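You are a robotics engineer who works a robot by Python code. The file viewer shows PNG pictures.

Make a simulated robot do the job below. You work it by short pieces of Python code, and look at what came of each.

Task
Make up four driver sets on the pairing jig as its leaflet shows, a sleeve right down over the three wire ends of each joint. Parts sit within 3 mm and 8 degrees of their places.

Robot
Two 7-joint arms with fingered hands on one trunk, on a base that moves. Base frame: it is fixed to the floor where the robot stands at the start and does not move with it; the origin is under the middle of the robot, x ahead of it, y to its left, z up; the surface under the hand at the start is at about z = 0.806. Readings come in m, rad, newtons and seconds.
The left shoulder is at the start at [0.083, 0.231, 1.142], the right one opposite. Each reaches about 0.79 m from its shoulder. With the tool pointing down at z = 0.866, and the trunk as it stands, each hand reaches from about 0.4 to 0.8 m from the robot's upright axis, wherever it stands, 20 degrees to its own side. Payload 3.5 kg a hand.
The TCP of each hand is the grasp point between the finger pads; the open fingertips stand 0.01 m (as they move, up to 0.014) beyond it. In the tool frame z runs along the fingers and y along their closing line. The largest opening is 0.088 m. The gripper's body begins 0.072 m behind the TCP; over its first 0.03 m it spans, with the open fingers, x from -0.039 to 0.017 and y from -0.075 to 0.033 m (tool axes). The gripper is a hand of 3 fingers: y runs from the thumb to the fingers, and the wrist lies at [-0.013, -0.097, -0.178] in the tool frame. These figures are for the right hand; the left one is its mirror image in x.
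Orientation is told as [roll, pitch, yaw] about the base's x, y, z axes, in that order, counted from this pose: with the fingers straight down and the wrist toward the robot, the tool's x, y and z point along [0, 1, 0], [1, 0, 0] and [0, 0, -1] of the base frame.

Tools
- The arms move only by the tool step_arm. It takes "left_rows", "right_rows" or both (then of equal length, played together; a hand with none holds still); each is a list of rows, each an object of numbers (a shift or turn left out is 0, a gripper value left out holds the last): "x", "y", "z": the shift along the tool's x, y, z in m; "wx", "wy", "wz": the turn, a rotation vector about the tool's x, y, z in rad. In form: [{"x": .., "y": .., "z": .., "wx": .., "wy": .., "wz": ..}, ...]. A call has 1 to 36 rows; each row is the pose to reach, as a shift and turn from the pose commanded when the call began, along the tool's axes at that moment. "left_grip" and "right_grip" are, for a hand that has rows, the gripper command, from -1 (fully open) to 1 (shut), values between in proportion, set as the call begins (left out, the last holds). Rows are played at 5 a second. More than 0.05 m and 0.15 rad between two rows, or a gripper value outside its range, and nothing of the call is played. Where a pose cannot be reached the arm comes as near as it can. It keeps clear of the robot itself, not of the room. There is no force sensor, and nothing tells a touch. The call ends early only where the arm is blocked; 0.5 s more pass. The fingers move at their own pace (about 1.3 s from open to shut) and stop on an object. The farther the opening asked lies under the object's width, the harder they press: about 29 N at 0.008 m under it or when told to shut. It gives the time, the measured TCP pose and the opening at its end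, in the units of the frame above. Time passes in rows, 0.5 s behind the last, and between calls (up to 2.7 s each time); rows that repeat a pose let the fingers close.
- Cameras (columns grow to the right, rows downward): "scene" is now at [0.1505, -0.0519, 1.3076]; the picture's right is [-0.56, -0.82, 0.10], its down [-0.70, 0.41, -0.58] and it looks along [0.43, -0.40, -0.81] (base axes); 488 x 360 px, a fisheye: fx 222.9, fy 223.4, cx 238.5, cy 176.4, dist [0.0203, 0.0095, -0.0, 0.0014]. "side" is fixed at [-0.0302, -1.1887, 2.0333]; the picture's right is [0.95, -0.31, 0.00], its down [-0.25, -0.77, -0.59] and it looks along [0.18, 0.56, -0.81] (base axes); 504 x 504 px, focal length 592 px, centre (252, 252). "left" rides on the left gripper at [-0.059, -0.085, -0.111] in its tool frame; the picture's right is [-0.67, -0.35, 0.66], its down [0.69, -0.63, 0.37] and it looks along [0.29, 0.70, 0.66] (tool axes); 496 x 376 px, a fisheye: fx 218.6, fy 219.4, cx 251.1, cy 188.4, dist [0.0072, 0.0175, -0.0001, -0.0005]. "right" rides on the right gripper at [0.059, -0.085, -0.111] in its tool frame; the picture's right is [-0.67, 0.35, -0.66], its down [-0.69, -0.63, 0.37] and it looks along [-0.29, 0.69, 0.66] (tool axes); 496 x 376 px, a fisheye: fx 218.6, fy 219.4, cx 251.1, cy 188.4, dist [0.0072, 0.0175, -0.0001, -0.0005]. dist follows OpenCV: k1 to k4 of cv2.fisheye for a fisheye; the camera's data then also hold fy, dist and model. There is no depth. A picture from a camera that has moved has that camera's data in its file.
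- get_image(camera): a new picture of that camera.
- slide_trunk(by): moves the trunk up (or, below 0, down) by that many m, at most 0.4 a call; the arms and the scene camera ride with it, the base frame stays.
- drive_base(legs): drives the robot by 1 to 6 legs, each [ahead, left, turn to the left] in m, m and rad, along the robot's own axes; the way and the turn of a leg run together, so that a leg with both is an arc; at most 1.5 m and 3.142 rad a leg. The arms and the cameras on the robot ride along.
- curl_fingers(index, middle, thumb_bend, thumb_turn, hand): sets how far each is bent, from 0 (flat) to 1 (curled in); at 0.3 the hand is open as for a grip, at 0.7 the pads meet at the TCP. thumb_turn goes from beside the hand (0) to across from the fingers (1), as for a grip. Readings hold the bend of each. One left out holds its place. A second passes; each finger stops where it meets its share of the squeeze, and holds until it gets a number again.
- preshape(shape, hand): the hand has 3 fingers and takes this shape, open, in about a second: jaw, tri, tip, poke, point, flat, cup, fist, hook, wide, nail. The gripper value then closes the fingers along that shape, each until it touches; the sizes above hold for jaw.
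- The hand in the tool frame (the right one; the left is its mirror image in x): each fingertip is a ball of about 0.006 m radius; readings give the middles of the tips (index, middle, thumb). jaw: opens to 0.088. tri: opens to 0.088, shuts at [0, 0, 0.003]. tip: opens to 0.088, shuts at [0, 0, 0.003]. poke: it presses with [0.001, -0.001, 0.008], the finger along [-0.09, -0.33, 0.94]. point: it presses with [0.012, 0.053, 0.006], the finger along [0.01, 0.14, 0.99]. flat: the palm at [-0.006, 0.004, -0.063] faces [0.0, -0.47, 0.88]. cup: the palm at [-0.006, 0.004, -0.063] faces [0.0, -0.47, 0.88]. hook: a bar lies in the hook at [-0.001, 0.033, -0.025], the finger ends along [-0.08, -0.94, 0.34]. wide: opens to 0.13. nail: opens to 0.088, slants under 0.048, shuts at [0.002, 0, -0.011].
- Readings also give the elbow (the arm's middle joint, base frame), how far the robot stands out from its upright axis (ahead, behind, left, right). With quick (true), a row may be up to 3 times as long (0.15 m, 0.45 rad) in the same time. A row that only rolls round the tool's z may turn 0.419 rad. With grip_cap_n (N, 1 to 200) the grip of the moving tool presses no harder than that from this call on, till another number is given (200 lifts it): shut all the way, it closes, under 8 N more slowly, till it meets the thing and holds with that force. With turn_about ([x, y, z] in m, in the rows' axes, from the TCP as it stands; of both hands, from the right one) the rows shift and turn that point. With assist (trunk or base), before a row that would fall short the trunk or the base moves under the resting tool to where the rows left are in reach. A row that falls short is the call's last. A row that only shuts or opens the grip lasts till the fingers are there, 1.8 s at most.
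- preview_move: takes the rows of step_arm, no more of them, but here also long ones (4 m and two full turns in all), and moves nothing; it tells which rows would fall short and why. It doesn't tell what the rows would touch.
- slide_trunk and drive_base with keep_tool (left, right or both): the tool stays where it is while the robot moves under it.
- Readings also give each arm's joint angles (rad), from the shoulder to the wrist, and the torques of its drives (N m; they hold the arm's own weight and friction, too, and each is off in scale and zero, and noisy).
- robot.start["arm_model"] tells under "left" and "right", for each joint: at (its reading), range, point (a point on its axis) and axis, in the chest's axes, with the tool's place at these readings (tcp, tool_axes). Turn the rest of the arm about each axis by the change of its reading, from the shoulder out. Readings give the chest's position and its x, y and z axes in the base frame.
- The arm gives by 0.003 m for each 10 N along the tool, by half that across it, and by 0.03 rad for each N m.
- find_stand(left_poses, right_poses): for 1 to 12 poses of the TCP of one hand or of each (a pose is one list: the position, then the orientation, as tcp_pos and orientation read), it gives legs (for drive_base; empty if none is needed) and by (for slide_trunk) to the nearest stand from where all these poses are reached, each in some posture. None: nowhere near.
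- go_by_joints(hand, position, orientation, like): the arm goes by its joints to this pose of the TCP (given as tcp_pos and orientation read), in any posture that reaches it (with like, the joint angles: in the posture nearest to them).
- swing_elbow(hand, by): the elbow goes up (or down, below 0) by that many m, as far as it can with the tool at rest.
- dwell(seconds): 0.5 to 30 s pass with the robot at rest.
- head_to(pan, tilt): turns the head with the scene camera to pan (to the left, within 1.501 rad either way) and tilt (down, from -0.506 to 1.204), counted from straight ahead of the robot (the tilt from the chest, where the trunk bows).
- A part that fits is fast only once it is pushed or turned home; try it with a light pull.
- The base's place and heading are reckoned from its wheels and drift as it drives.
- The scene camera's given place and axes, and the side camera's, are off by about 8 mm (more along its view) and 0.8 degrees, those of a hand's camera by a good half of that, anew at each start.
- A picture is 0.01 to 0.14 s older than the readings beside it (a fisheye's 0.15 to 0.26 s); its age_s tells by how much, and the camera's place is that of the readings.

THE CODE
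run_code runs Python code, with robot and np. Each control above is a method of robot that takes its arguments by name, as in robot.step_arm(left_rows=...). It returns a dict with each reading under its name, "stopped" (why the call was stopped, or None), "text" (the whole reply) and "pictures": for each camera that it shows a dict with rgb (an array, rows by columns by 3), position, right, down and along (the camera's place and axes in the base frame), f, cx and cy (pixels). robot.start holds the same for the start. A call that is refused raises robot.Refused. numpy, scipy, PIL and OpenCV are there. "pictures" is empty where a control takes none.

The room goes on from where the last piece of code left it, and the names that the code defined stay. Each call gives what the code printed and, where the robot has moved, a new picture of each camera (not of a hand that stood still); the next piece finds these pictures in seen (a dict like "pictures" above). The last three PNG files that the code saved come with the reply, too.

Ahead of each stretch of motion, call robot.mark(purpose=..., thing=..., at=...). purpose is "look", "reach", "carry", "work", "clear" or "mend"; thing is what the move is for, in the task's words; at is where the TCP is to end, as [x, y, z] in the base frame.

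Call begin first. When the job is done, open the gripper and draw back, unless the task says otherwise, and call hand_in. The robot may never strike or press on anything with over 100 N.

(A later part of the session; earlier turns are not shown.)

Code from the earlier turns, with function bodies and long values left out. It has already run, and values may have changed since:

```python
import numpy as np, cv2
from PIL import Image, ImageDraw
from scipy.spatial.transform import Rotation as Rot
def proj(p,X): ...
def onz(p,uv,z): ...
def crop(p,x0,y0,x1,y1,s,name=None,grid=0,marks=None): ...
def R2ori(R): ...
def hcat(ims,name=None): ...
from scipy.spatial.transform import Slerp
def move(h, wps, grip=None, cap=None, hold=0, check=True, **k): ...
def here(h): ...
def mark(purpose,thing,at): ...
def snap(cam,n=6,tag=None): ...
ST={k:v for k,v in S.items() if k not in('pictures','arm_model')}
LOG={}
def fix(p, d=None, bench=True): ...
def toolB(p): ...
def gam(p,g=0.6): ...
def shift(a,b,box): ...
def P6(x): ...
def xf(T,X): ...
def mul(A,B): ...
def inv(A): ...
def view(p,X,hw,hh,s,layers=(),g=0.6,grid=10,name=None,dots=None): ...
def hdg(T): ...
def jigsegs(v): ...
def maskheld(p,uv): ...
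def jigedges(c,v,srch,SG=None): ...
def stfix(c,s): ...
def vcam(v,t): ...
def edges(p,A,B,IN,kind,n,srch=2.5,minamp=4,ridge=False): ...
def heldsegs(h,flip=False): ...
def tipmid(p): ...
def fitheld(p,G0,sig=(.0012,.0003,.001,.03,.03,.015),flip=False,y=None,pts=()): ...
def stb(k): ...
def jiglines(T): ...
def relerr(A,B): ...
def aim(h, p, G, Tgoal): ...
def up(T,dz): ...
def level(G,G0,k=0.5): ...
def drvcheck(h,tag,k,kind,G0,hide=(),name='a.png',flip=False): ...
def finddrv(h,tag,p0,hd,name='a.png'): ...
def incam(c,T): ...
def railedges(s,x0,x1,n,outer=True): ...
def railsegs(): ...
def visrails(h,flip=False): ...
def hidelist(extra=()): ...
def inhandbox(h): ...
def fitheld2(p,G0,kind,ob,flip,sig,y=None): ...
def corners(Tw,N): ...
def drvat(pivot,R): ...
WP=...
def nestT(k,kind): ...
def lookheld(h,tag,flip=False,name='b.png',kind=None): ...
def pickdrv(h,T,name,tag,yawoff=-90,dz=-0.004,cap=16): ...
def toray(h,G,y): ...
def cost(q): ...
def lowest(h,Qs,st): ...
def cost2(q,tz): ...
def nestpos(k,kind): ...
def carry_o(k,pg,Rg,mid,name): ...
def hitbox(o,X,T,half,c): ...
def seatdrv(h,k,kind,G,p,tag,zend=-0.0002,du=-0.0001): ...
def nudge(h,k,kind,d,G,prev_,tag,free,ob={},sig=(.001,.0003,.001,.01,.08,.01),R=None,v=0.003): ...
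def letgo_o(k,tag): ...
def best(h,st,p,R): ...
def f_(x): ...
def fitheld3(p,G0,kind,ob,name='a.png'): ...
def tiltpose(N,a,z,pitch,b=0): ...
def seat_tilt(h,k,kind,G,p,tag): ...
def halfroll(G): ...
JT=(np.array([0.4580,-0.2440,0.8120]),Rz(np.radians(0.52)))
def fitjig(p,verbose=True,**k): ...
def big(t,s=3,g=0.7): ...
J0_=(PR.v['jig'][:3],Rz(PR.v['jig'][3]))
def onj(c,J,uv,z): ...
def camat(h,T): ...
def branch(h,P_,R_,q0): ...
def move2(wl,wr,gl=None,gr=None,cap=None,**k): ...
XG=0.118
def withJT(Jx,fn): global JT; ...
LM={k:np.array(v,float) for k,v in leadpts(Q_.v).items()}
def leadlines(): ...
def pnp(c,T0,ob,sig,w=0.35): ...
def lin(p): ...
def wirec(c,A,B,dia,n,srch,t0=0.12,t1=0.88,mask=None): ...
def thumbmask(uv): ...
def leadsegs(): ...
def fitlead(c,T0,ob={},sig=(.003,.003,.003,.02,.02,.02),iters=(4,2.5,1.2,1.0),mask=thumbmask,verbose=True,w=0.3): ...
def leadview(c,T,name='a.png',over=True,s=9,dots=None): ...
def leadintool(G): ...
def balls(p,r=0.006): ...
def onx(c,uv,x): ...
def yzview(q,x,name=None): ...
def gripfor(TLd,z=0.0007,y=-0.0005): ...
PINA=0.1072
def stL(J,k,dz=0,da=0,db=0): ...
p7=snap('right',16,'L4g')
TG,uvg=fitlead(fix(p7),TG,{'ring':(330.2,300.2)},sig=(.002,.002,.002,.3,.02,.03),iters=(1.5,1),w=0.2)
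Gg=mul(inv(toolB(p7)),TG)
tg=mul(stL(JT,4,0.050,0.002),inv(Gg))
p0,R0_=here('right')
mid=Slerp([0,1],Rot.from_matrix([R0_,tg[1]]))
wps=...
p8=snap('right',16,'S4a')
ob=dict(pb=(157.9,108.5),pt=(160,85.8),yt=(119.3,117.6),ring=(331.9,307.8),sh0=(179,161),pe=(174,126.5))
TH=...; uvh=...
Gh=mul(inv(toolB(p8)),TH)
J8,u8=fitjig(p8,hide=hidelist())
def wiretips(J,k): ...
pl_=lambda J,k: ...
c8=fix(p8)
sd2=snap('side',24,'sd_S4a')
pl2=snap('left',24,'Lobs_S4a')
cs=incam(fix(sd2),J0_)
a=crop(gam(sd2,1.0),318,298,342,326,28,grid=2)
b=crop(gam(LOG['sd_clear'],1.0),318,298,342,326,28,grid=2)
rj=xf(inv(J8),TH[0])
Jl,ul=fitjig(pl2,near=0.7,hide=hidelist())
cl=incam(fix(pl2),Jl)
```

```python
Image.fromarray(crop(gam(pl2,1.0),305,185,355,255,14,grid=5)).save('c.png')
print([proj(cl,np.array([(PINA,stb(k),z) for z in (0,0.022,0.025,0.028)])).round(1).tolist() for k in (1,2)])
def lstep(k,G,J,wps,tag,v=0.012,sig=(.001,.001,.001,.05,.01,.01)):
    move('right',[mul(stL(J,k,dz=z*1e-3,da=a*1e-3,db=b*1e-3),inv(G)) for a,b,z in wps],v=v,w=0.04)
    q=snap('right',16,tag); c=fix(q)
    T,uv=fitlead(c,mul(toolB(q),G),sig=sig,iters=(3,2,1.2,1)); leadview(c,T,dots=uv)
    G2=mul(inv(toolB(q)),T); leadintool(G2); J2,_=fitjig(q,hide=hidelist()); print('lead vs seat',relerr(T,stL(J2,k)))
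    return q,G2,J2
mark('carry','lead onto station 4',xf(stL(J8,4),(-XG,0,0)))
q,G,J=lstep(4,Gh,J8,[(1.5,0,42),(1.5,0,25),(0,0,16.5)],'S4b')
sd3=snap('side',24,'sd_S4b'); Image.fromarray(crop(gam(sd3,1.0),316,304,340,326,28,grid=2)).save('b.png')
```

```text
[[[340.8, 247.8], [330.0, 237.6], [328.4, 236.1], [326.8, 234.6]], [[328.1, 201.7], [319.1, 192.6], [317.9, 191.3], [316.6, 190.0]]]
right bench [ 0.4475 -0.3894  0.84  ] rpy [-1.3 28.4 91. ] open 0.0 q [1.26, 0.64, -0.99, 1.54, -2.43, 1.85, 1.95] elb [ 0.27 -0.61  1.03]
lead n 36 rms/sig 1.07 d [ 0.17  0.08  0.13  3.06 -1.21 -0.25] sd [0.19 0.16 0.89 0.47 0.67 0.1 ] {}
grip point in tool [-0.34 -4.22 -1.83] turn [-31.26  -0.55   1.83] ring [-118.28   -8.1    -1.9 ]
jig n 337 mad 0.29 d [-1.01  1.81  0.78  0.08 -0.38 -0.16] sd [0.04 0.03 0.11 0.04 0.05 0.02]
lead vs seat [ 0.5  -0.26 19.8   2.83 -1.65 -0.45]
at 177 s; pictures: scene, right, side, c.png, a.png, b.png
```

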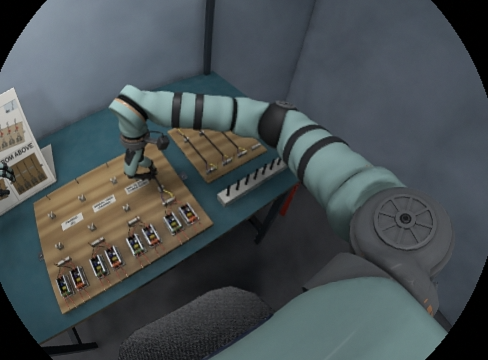

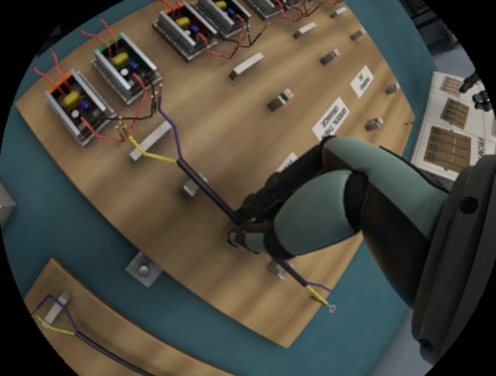

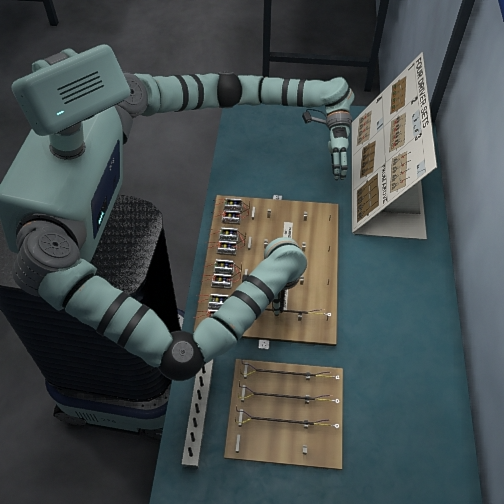

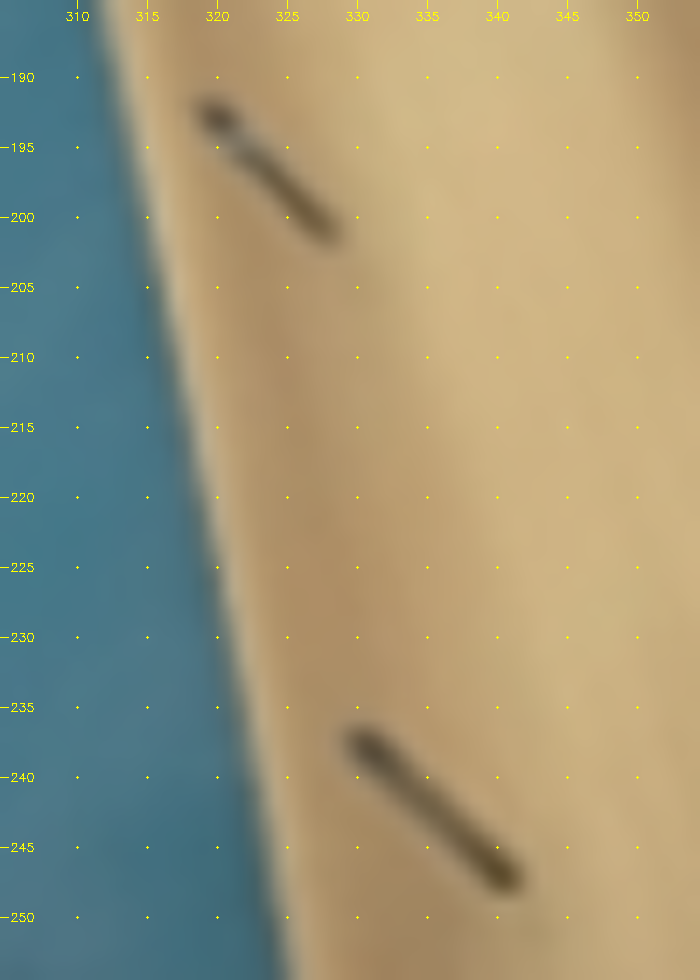

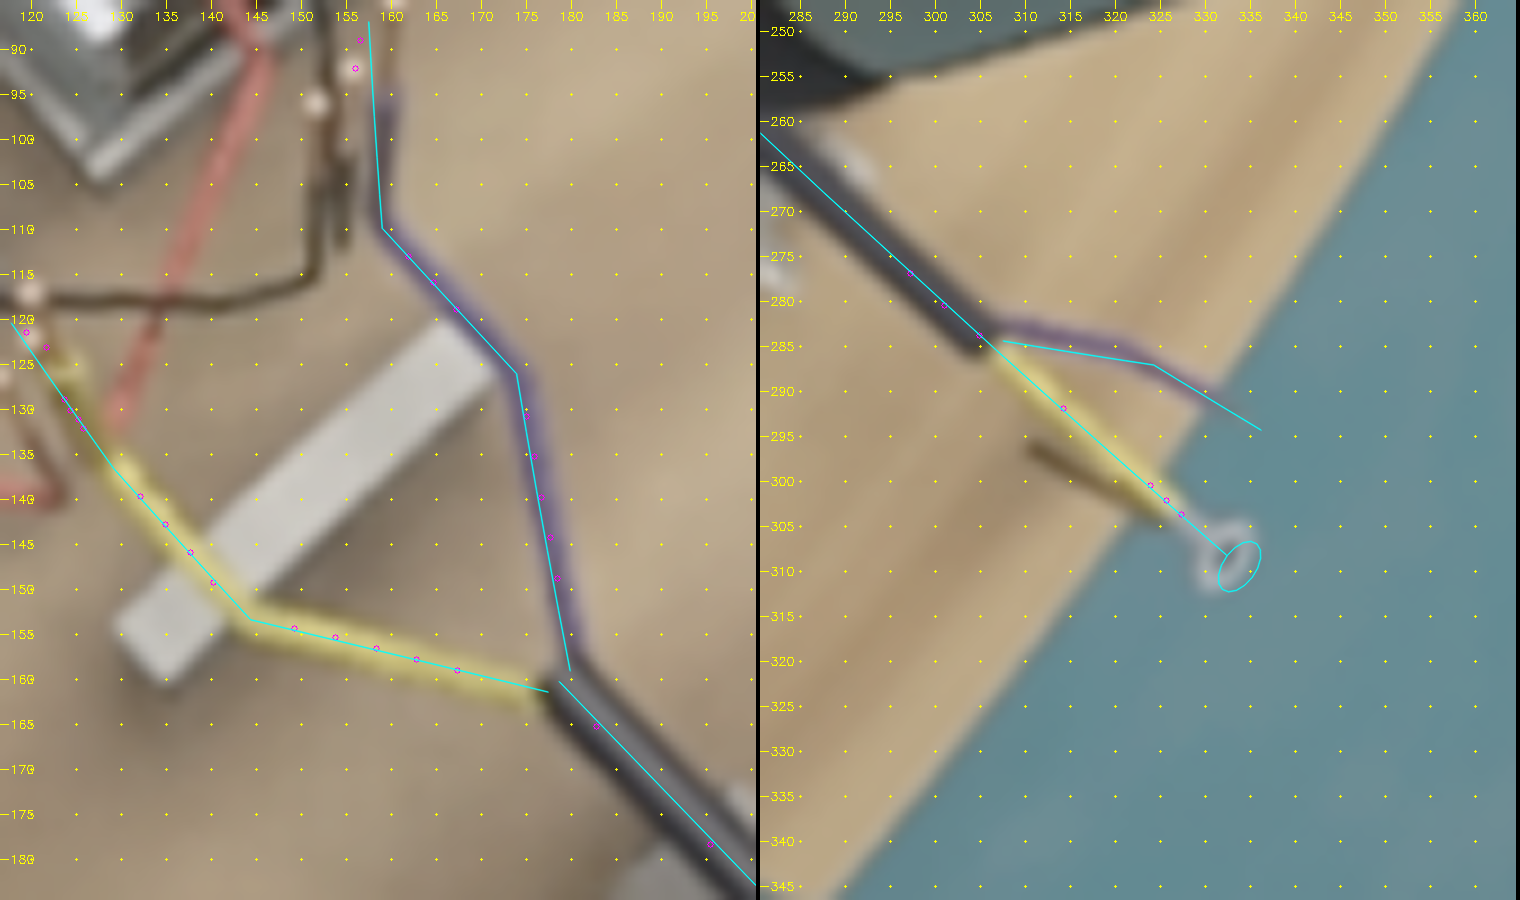

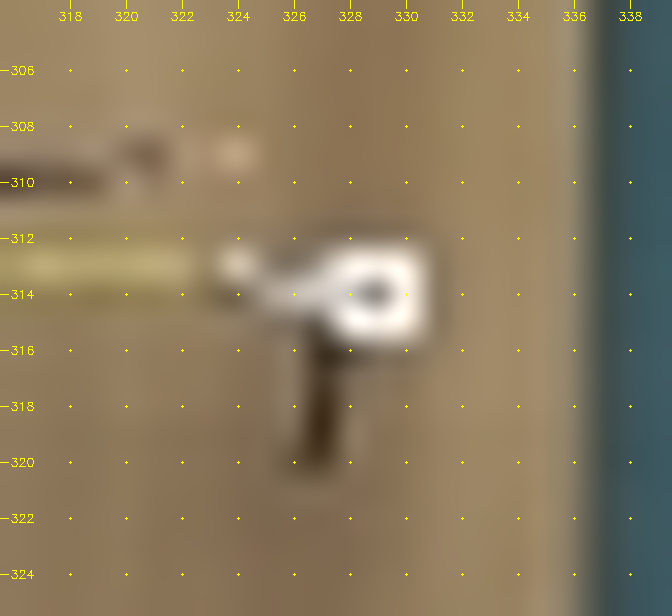

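```python
c=fix(q)
def nearmask(uv): return thumbmask(uv) or (uv[1]<108 and uv[0]<158.5) or (uv[0]<127 and uv[1]<136)
T,uv=fitlead(c,mul(toolB(q),Gh),{'ring':(332.1,308.3),'yt':(119.9,117),'pt':(160.3,85)},sig=(.001,.001,.001,.03,.01,.01),iters=(1.2,1),mask=nearmask,w=0.25)
G=mul(inv(toolB(q)),T); leadintool(G); print(relerr(T,stL(J,4)))
rj=xf(inv(J),T[0]); print('side px',proj(cs,rj).round(2),proj(cs,np.array([PINA,stb(4),rj[2]])).round(2))
cj=incam(c,J); print('pin base',(onz(cj,np.array((310.7,296.6)),0)*1e3).round(2),proj(cj,np.array([(PINA,stb(4),z) for z in(0,0.0225,rj[2])])).round(1).tolist())
print({k:(onz(cj,np.array(u),0.0467)*1e3).round(2) for k,u in dict(gk=(155.8,92.1),ok=(151.8,96)).items()},(xf(inv(J),xf(T,LM['pb']))*1e3).round(2))
pl3=snap('left',32,'Lobs_S4b'); print(proj(cl,rj).round(2),proj(cl,np.array([(PINA,stb(4),0),(PINA,stb(4),0.0225),(PINA,stb(4),rj[2])])).round(2))
d=np.clip(128+3*(pl3['rgb'].astype(float)-pl2['rgb']),0,255).astype(np.uint8)
Image.fromarray(hcat([crop(gam(pl3,1.0),292,132,322,162,24,grid=5),crop({**pl3,'rgb':d},292,132,322,162,24,grid=5)])).save('a.png')
Image.fromarray(crop(gam(q,0.7),300,285,345,320,22,grid=5)).save('b.png')
```

```text
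lead n 36 rms/sig 0.83 d [ 0.07  0.11 -0.03  0.18 -0.26 -0.19] sd [0.13 0.07 0.27 0.24 0.18 0.05] {'ring': [0.2, -0.1], 'yt': [0.1, 0.5], 'pt': [0.1, -0.1]}
grip point in tool [-0.24 -4.13 -1.7 ] turn [-28.4    0.41   1.47] ring [-118.2    -6.83   -0.17]
[ 0.44  0.03 17.67 -0.05 -0.69 -0.32]
side px [328.5  313.48] [328.3  313.48]
pin base [ 107.3  -150.65    0.  ] [[310.9, 296.2], [325.8, 304.6], [332.1, 308.1]]
{'gk': array([-105.6 , -136.74,   46.7 ]), 'ok': array([-105.25, -139.76,   46.7 ])} [-101.92 -137.11   28.64]
[304.21 147.  ] [[313.35 156.14]
 [306.9  149.47]
 [304.35 146.87]]
at 177 s; pictures: a.png, b.png
```

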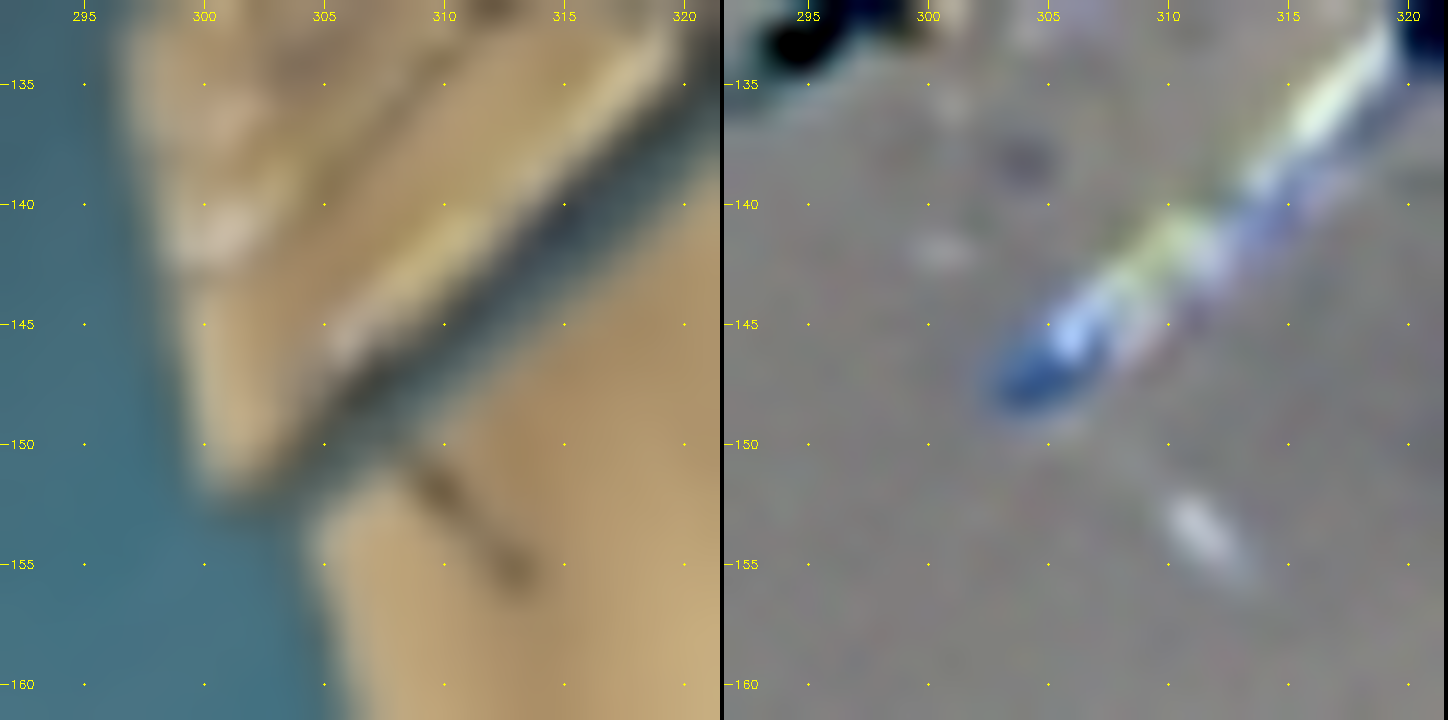

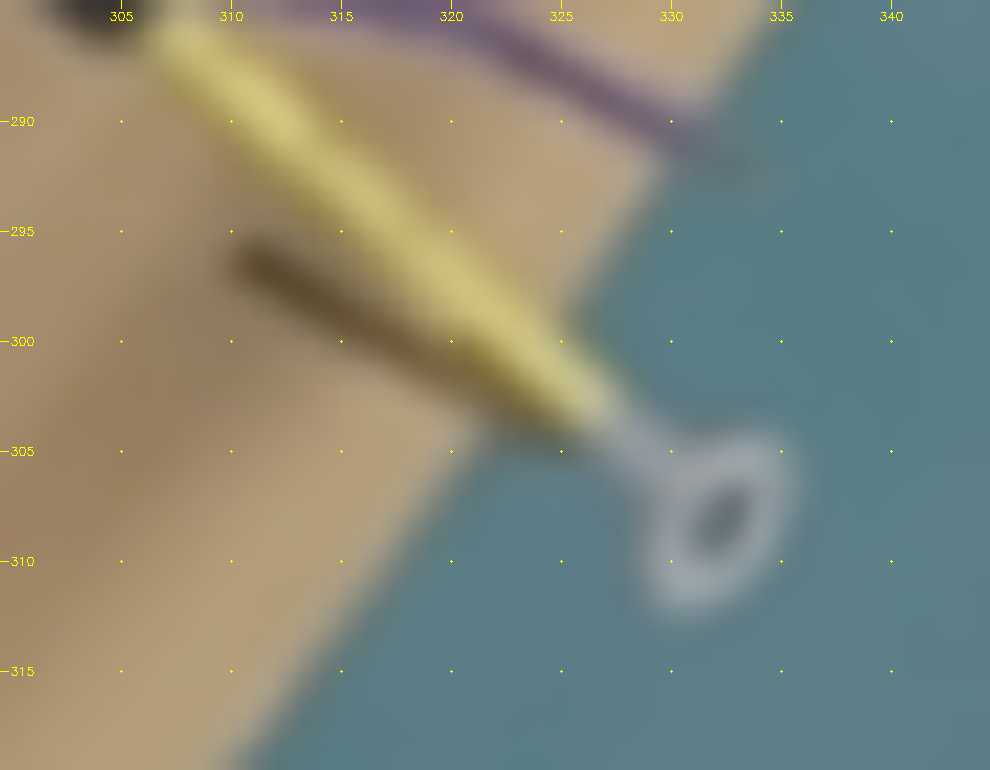

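```python
src='''
def lslip(q0,q1):
    out=[]
    for box in BOXES:
        s=shift(q0['rgb'],q1['rgb'],box); out.append(None if s is None else (s[0].round(2).tolist(),s[1]))
    return out
def lstep(k,G,J,wps,tag,v=0.012,ob=None):
    move('right',[mul(stL(J,k,dz=z*1e-3,da=a*1e-3,db=b*1e-3),inv(G)) for a,b,z in wps],v=v,w=0.04)
    q=snap('right',16,tag); c=fix(q); T=mul(toolB(q),G); leadview(c,T)
    J2,_=fitjig(q,hide=hidelist()); print('lead (no slip) vs seat',relerr(T,stL(J2,k)))
    return q,J2
def sidering(k,tag,name='b.png'):
    s=snap('side',16,tag); u=proj(cs,np.array([PINA,stb(k),0.02])); x,y=int(u[0]),int(u[1]); Image.fromarray(crop(gam(s,1.0),x-10,y-9,x+10,y+9,28,grid=2)).save(name); print('side pin px',proj(cs,np.array([(PINA,stb(k),z) for z in(0,0.0135,0.0225)])).round(2).tolist())
'''
open('lib18.py','w').write(src); exec(compile(src,'lib18.py','exec'))
q2,J=lstep(4,G,J,[(-0.7,0,15),(-0.7,0,11.5)],'S4c',v=0.004); sidering(4,'sd_S4c')
```

```text
right bench [ 0.447  -0.3897  0.8345] rpy [-0.4 28.6 91.9] open 0.0 q [1.25, 0.64, -1.0, 1.53, -2.42, 1.85, 1.94] elb [ 0.27 -0.62  1.03]
jig n 331 mad 0.30 d [-0.25  3.34  0.86 -0.05 -0.47 -0.12] sd [0.04 0.03 0.11 0.04 0.05 0.02]
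lead (no slip) vs seat [-0.79 -0.82 10.2  -0.12  0.14  0.19]
side pin px [[326.92, 320.1], [327.51, 317.26], [327.91, 315.35]]
at 178 s; pictures: scene, right, side, a.png, b.png
```

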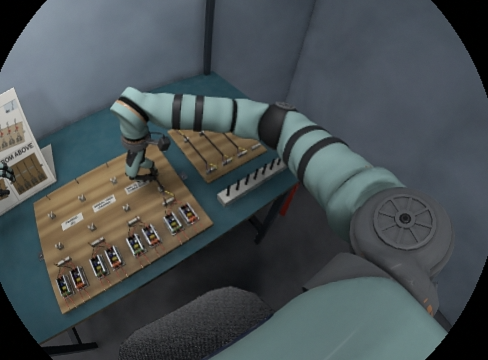

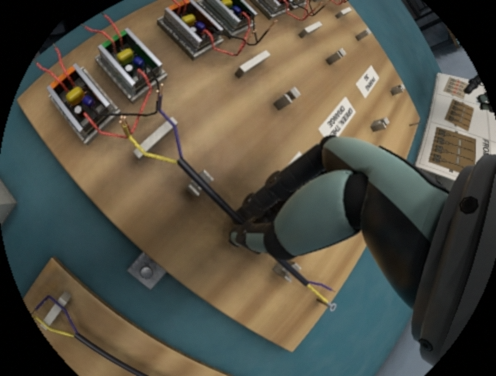

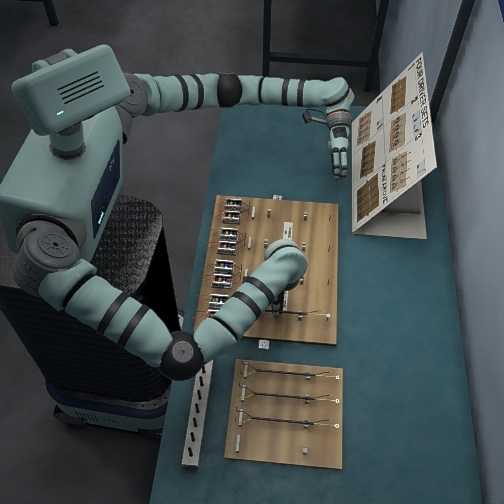

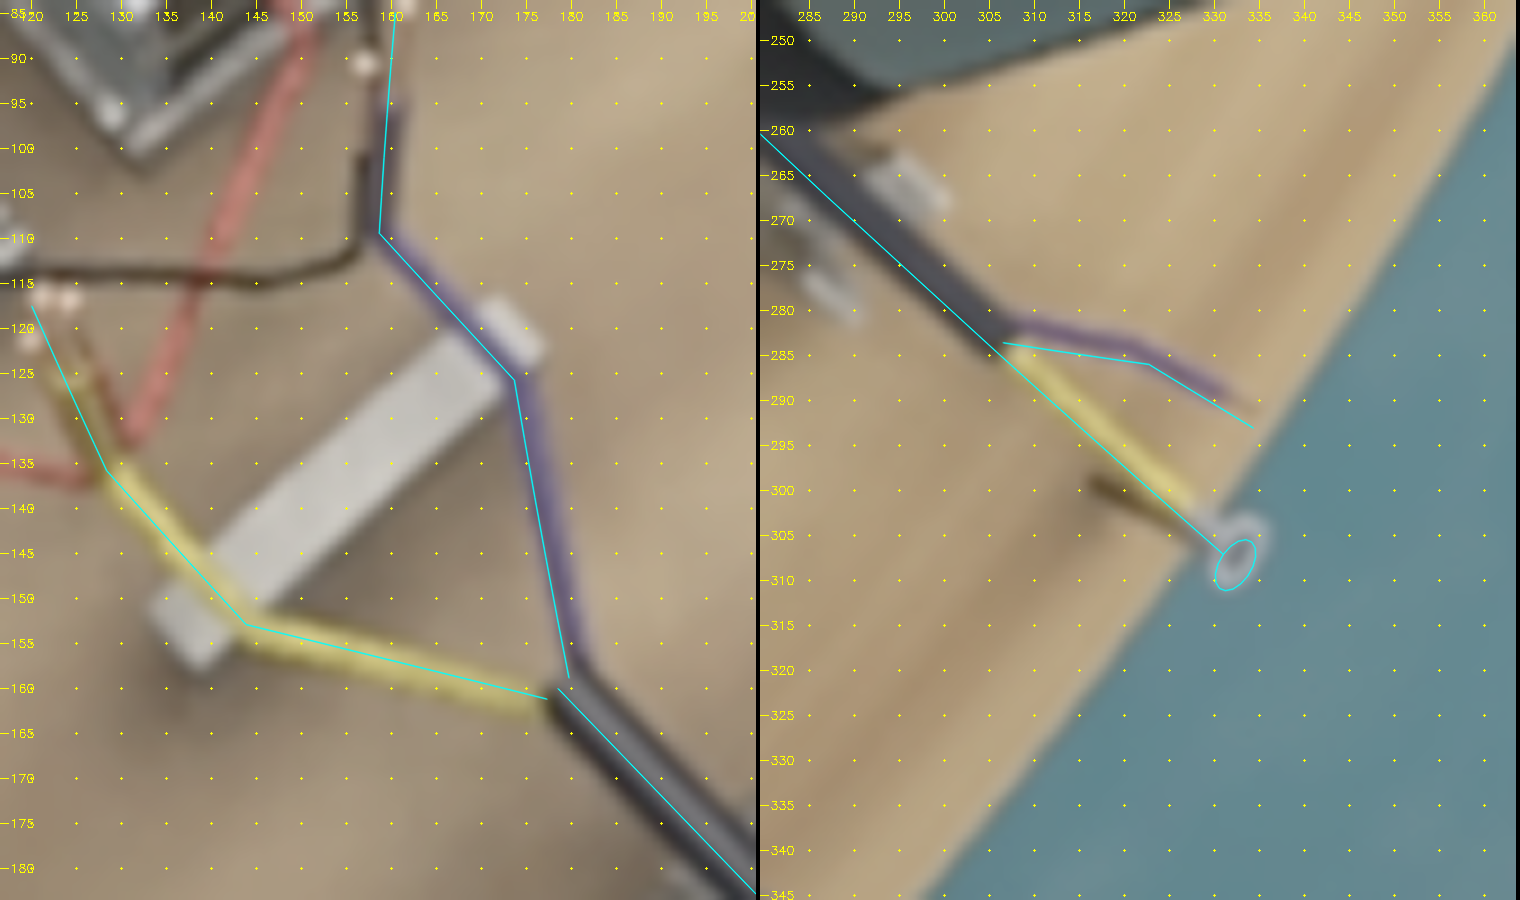

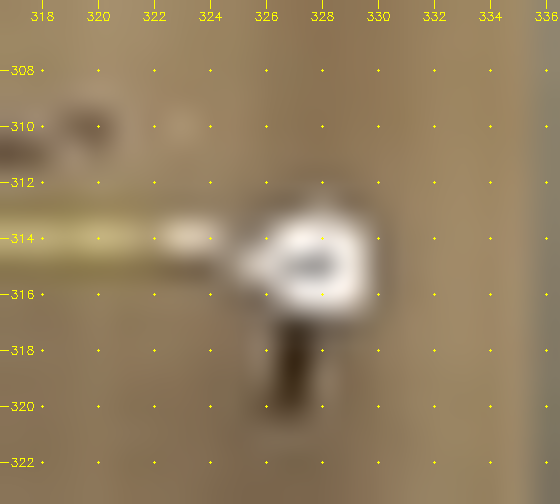

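```python
c=fix(q2)
def nearmask(uv): return thumbmask(uv) or (uv[1]<112 and uv[0]<170) or (uv[0]<132 and uv[1]<139)
T,uv=fitlead(c,mul(toolB(q2),G),{'ring':(332.9,306.9),'yt':(121.1,116.4),'pt':(161.7,84.2)},sig=(.001,.001,.001,.03,.01,.01),iters=(1.5,1),mask=nearmask,w=0.25)
G=mul(inv(toolB(q2)),T); leadintool(G); e=relerr(T,stL(J,4)); print(e)
cj=incam(c,J); print('pin base',(onz(cj,np.array((316.7,299.3)),0)*1e3).round(2),proj(cj,np.array([(PINA,stb(4),z) for z in(0,0.0225)])).round(1).tolist())
assert abs(e[0]+0.5)<0.6 and abs(e[1])<0.8
q3,J=lstep(4,G,J,[(-0.5,0,9),(-0.5,0,5)],'S4d',v=0.003); sidering(4,'sd_S4d')
```

```text
lead n 34 rms/sig 0.72 d [ 0.22  0.55  0.24 -1.16  0.28  0.39] sd [0.12 0.07 0.27 0.21 0.17 0.05] {'ring': [0.1, 0.1], 'yt': [0.2, 0.2], 'pt': [0.0, -0.0]}
grip point in tool [-0.47 -3.77 -2.17] turn [-27.25   0.6    1.01] ring [-118.45   -5.47   -0.49]
[-0.57  0.54  9.84 -1.27  0.43  0.59]
pin base [ 107.38 -150.67    0.  ] [[316.9, 298.9], [332.3, 307.4]]
right bench [ 0.4476 -0.3897  0.8292] rpy [-0.6 27.  91.5] open 0.0 q [1.23, 0.64, -0.98, 1.53, -2.42, 1.82, 1.94] elb [ 0.27 -0.61  1.02]
jig n 334 mad 0.27 d [-0.4   2.52 -0.1   0.02 -0.49 -0.12] sd [0.04 0.03 0.1  0.04 0.05 0.02]
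lead (no slip) vs seat [0.12 0.51 5.59 0.23 0.34 0.22]
side pin px [[326.92, 320.1], [327.51, 317.26], [327.91, 315.35]]
at 179 s; pictures: scene, right, side, a.png, b.png
```

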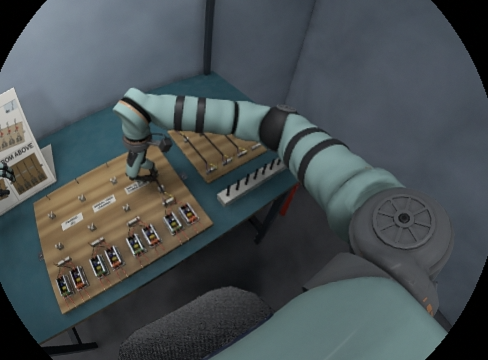

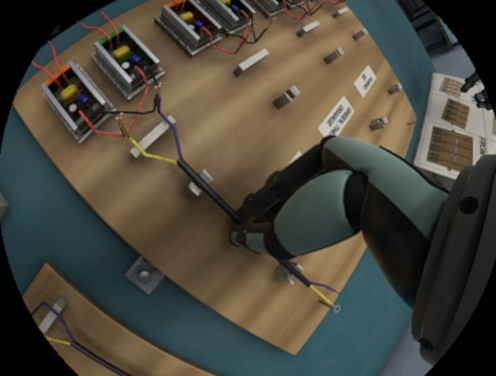

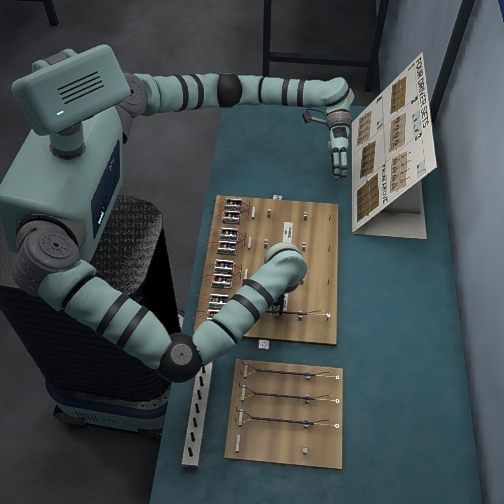

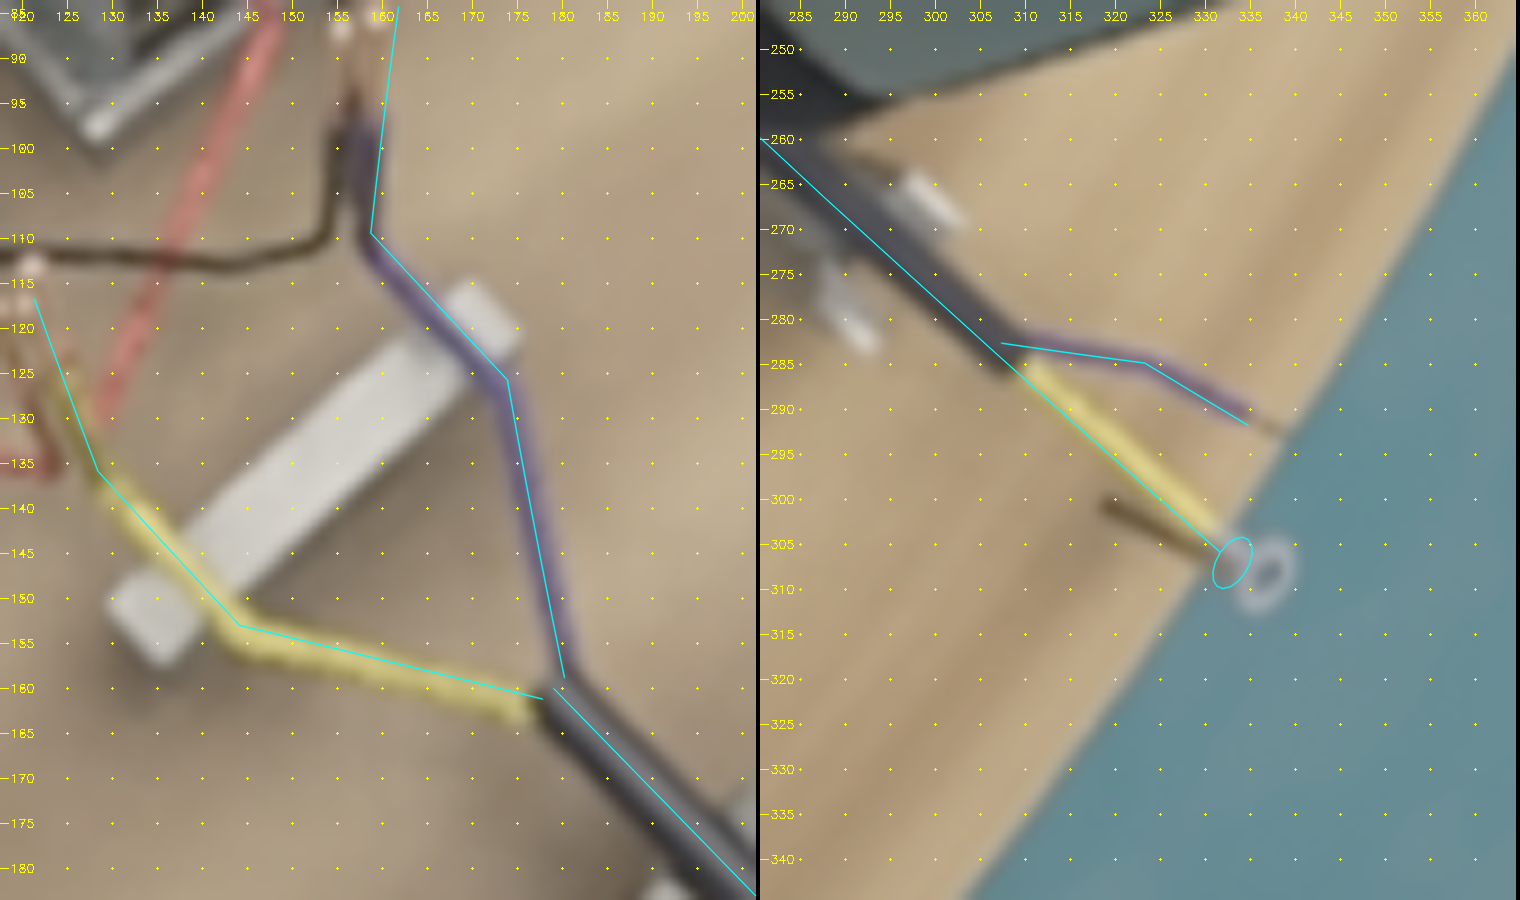

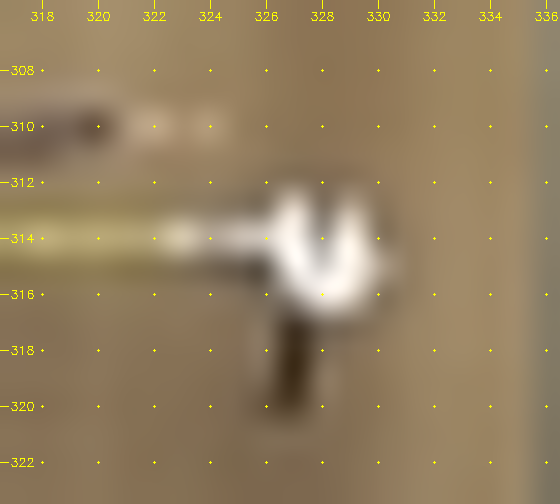

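```python
mark('mend','lead onto station 4',xf(stL(J,4),(-XG,0,0)))
q4,J=lstep(4,G,J,[(-0.5,0,9),(-0.6,-1.2,11)],'S4e',v=0.004); sidering(4,'sd_S4e')
Image.fromarray(hcat([crop(gam(q4,0.7),308,285,345,320,20,grid=5),crop(gam(q4,0.6),110,75,170,135,12,grid=5)])).save('c.png')
```

```text
right bench [ 0.4462 -0.3919  0.8331] rpy [-0.8 27.3 90.8] open 0.0 q [1.24, 0.65, -0.98, 1.54, -2.42, 1.83, 1.96] elb [ 0.27 -0.62  1.02]
jig n 334 mad 0.29 d [-1.23  1.63 -0.01  0.04 -0.37 -0.14] sd [0.04 0.03 0.11 0.04 0.05 0.02]
lead (no slip) vs seat [-0.53 -1.85 10.31 -0.12  0.02 -0.34]
side pin px [[326.92, 320.1], [327.51, 317.26], [327.91, 315.35]]
at 180 s; pictures: scene, right, side, a.png, b.png, c.png
```

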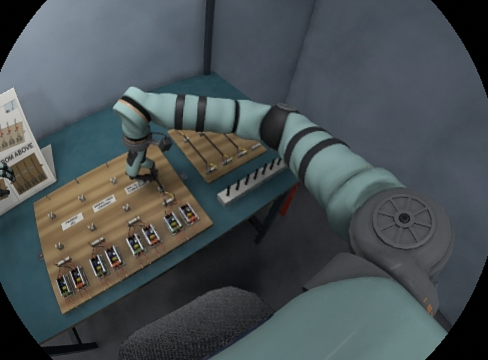

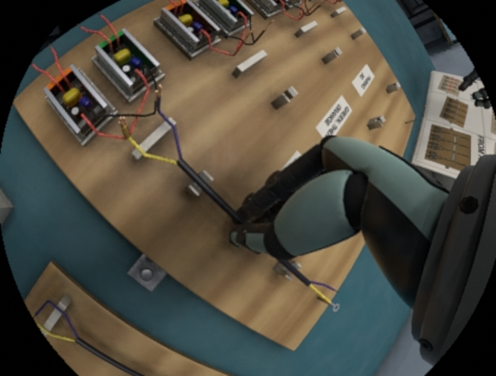

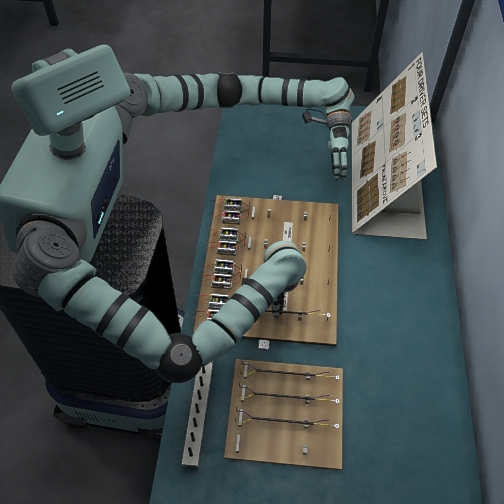

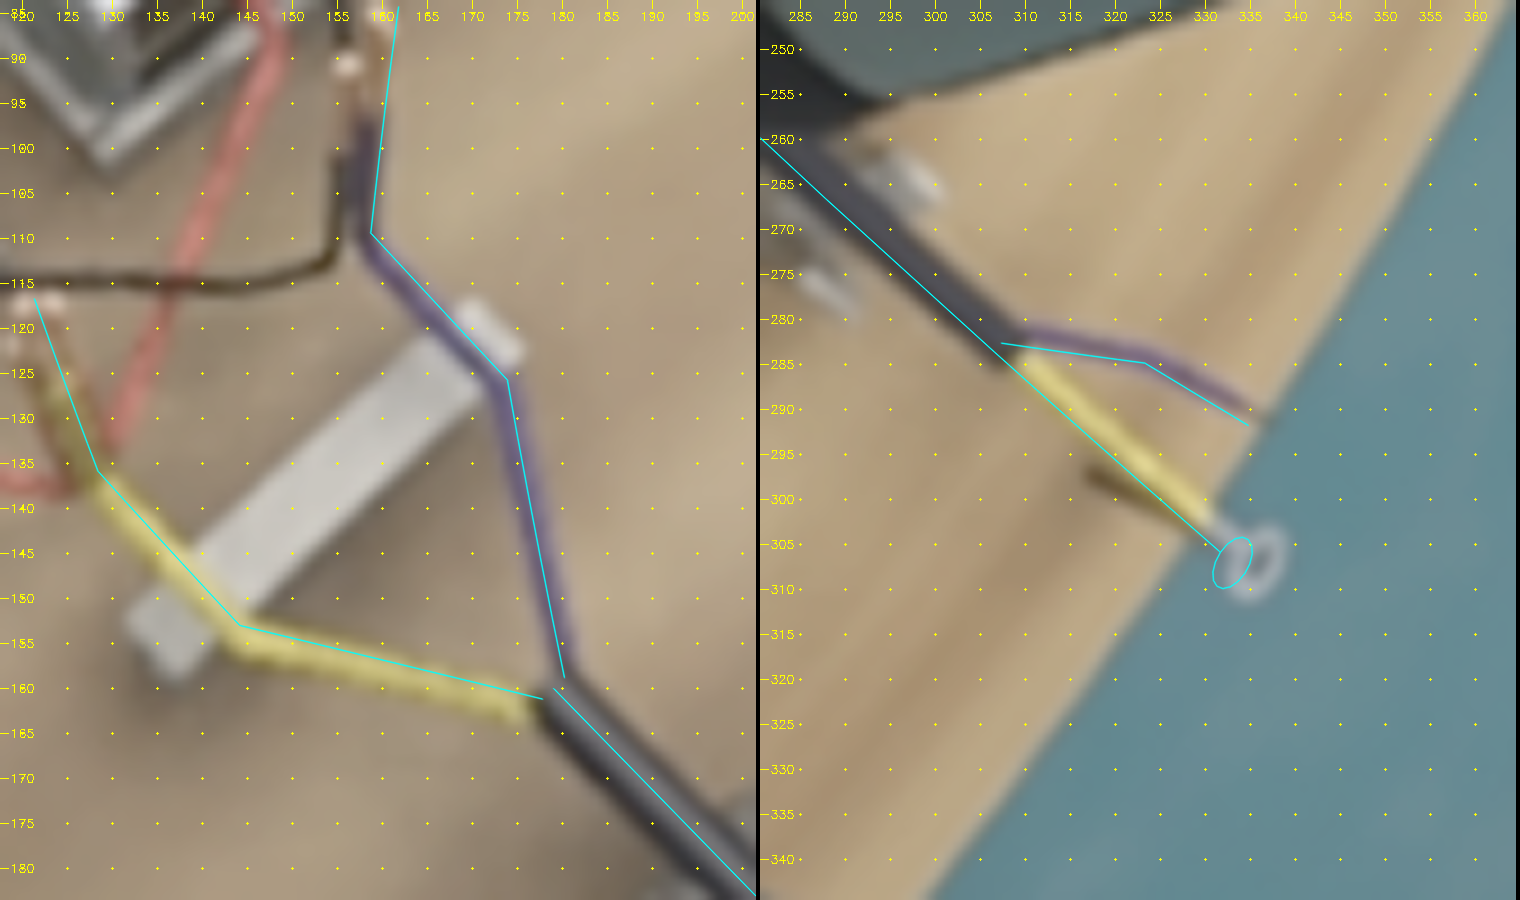

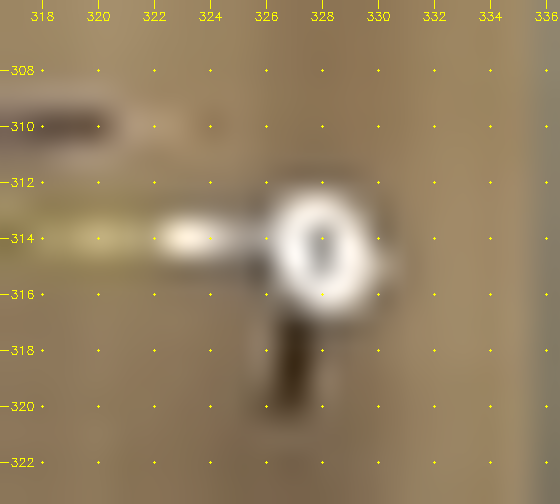

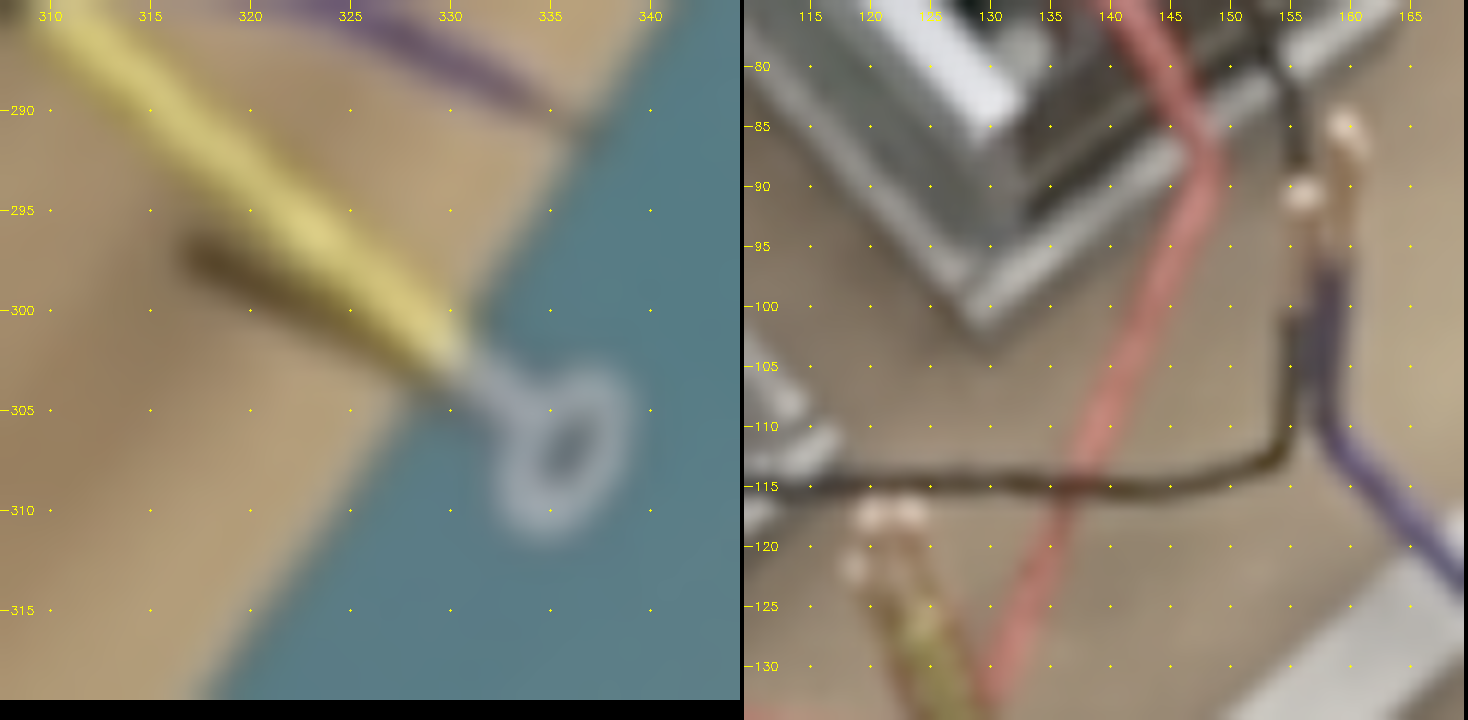

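```python
c=fix(q4)
T,uv=fitlead(c,mul(toolB(q4),G),{'ring':(335.7,307.1),'yt':(120,117.3),'pt':(159.3,84.8)},sig=(.001,.001,.001,.05,.03,.02),iters=(1.5,1),mask=nearmask,w=0.25)
G4=mul(inv(toolB(q4)),T); leadintool(G4); e=relerr(T,stL(J,4)); print(e)
cj=incam(c,J); print('pin base',(onz(cj,np.array((317.3,297.1)),0)*1e3).round(2),proj(cj,np.array([(PINA,stb(4),z) for z in(0,0.0225)])).round(1).tolist())
rj=xf(inv(J),T[0]); print('side px',proj(cs,rj).round(2))
# the state when it was blocked
c3=fix(q3); J3,_=fitjig(q3,hide=hidelist())
T3,uv=fitlead(c3,mul(toolB(q3),G4),{'ring':(337,308.3)},sig=(.001,.001,.001,.02,.03,.02),iters=(1.5,1),mask=nearmask,w=0.25); print(relerr(T3,stL(J3,4)),(onz(incam(c3,J3),np.array((319,300.7)),0)*1e3).round(2))
# pin lines from all good views
def pinline(c,k,z0=0.002,z1=0.016,n=8):
    A=np.array([PINA,stb(k),0.]); B=A+[0,0,0.0225]; return wirec(c,A,B,0.0018,n,2.0,z0/0.0225,z1/0.0225)
for t,Jx in (('S4b',None),('S4c',None),('S4d',None),('S4e',None)):
    Jx,_=fitjig(LOG[t],hide=hidelist(),verbose=False); cj_=incam(fix(LOG[t]),Jx); o=pinline(cj_,4,0.001,0.008,5)
    print(t,[round(float((u-proj(cj_,np.array([PINA,stb(4),0.0225*tt])))@nn),2) for tt,u,nn in o])
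```

```text
lead n 32 rms/sig 1.14 d [-0.15  0.18  0.41 -0.11 -1.25  0.42] sd [0.14 0.08 0.31 0.22 0.21 0.06] {'ring': [0.1, 0.0], 'yt': [-0.0, 0.1], 'pt': [0.3, 0.2]}
grip point in tool [-0.34 -3.8  -2.62] turn [-27.13  -0.72   0.89] ring [-118.31   -5.91   -3.62]
[-0.7  -0.8  13.29 -0.23 -1.23  0.08]
pin base [ 106.91 -150.43    0.  ] [[317.6, 297.0], [333.3, 305.1]]
side px [327.79 314.7 ]
jig n 334 mad 0.27 d [-0.4   2.52 -0.1   0.02 -0.49 -0.12] sd [0.04 0.03 0.1  0.04 0.05 0.02]
lead n 29 rms/sig 0.90 d [ 0.31  0.15 -1.13 -0.48 -1.42 -0.39] sd [0.25 0.14 0.63 1.17 0.34 0.08] {'ring': [-0.1, 0.2]}
[ 0.19  0.92 10.36 -0.37 -2.33  0.27] [ 107.38 -150.39    0.  ]
S4b [0.08, 0.04, 0.0, 0.02, 0.04]
S4c [0.45, 0.35, 0.2, 0.19, 0.19]
S4d [0.16, 0.07, -0.02, -0.05, -0.0]
S4e [0.19, 0.21, 0.22, 0.23, 0.18]
at 180 s; pictures: none, as the robot has not moved
```

```python
G=G4; p0,R0_=here('right')
mark('carry','lead onto station 4',p0+[0,0,-0.007])
move('right',[(p0+[0,0.0001,-0.0068],R0_)],v=0.003)
q5=snap('right',16,'S4f'); c=fix(q5); T=mul(toolB(q5),G); leadview(c,T); J,_=fitjig(q5,hide=hidelist()); print(relerr(T,stL(J,4))); sidering(4,'sd_S4f')
Image.fromarray(hcat([crop(gam(q5,0.7),308,285,345,320,20,grid=5),crop(gam(q5,0.6),110,75,170,135,12,grid=5)])).save('c.png')
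```

```text
right bench [ 0.4457 -0.3905  0.8276] rpy [-0.9 27.5 90.9] open 0.0 q [1.23, 0.64, -0.98, 1.53, -2.43, 1.82, 1.96] elb [ 0.27 -0.62  1.02]
jig n 329 mad 0.30 d [-1.77  3.    0.7  -0.07 -0.42 -0.06] sd [0.04 0.03 0.1  0.04 0.05 0.02]
[-0.71 -0.98  7.07 -0.25 -1.26  0.14]
side pin px [[326.92, 320.1], [327.51, 317.26], [327.91, 315.35]]
at 181 s; pictures: scene, right, side, a.png, b.png, c.png
```

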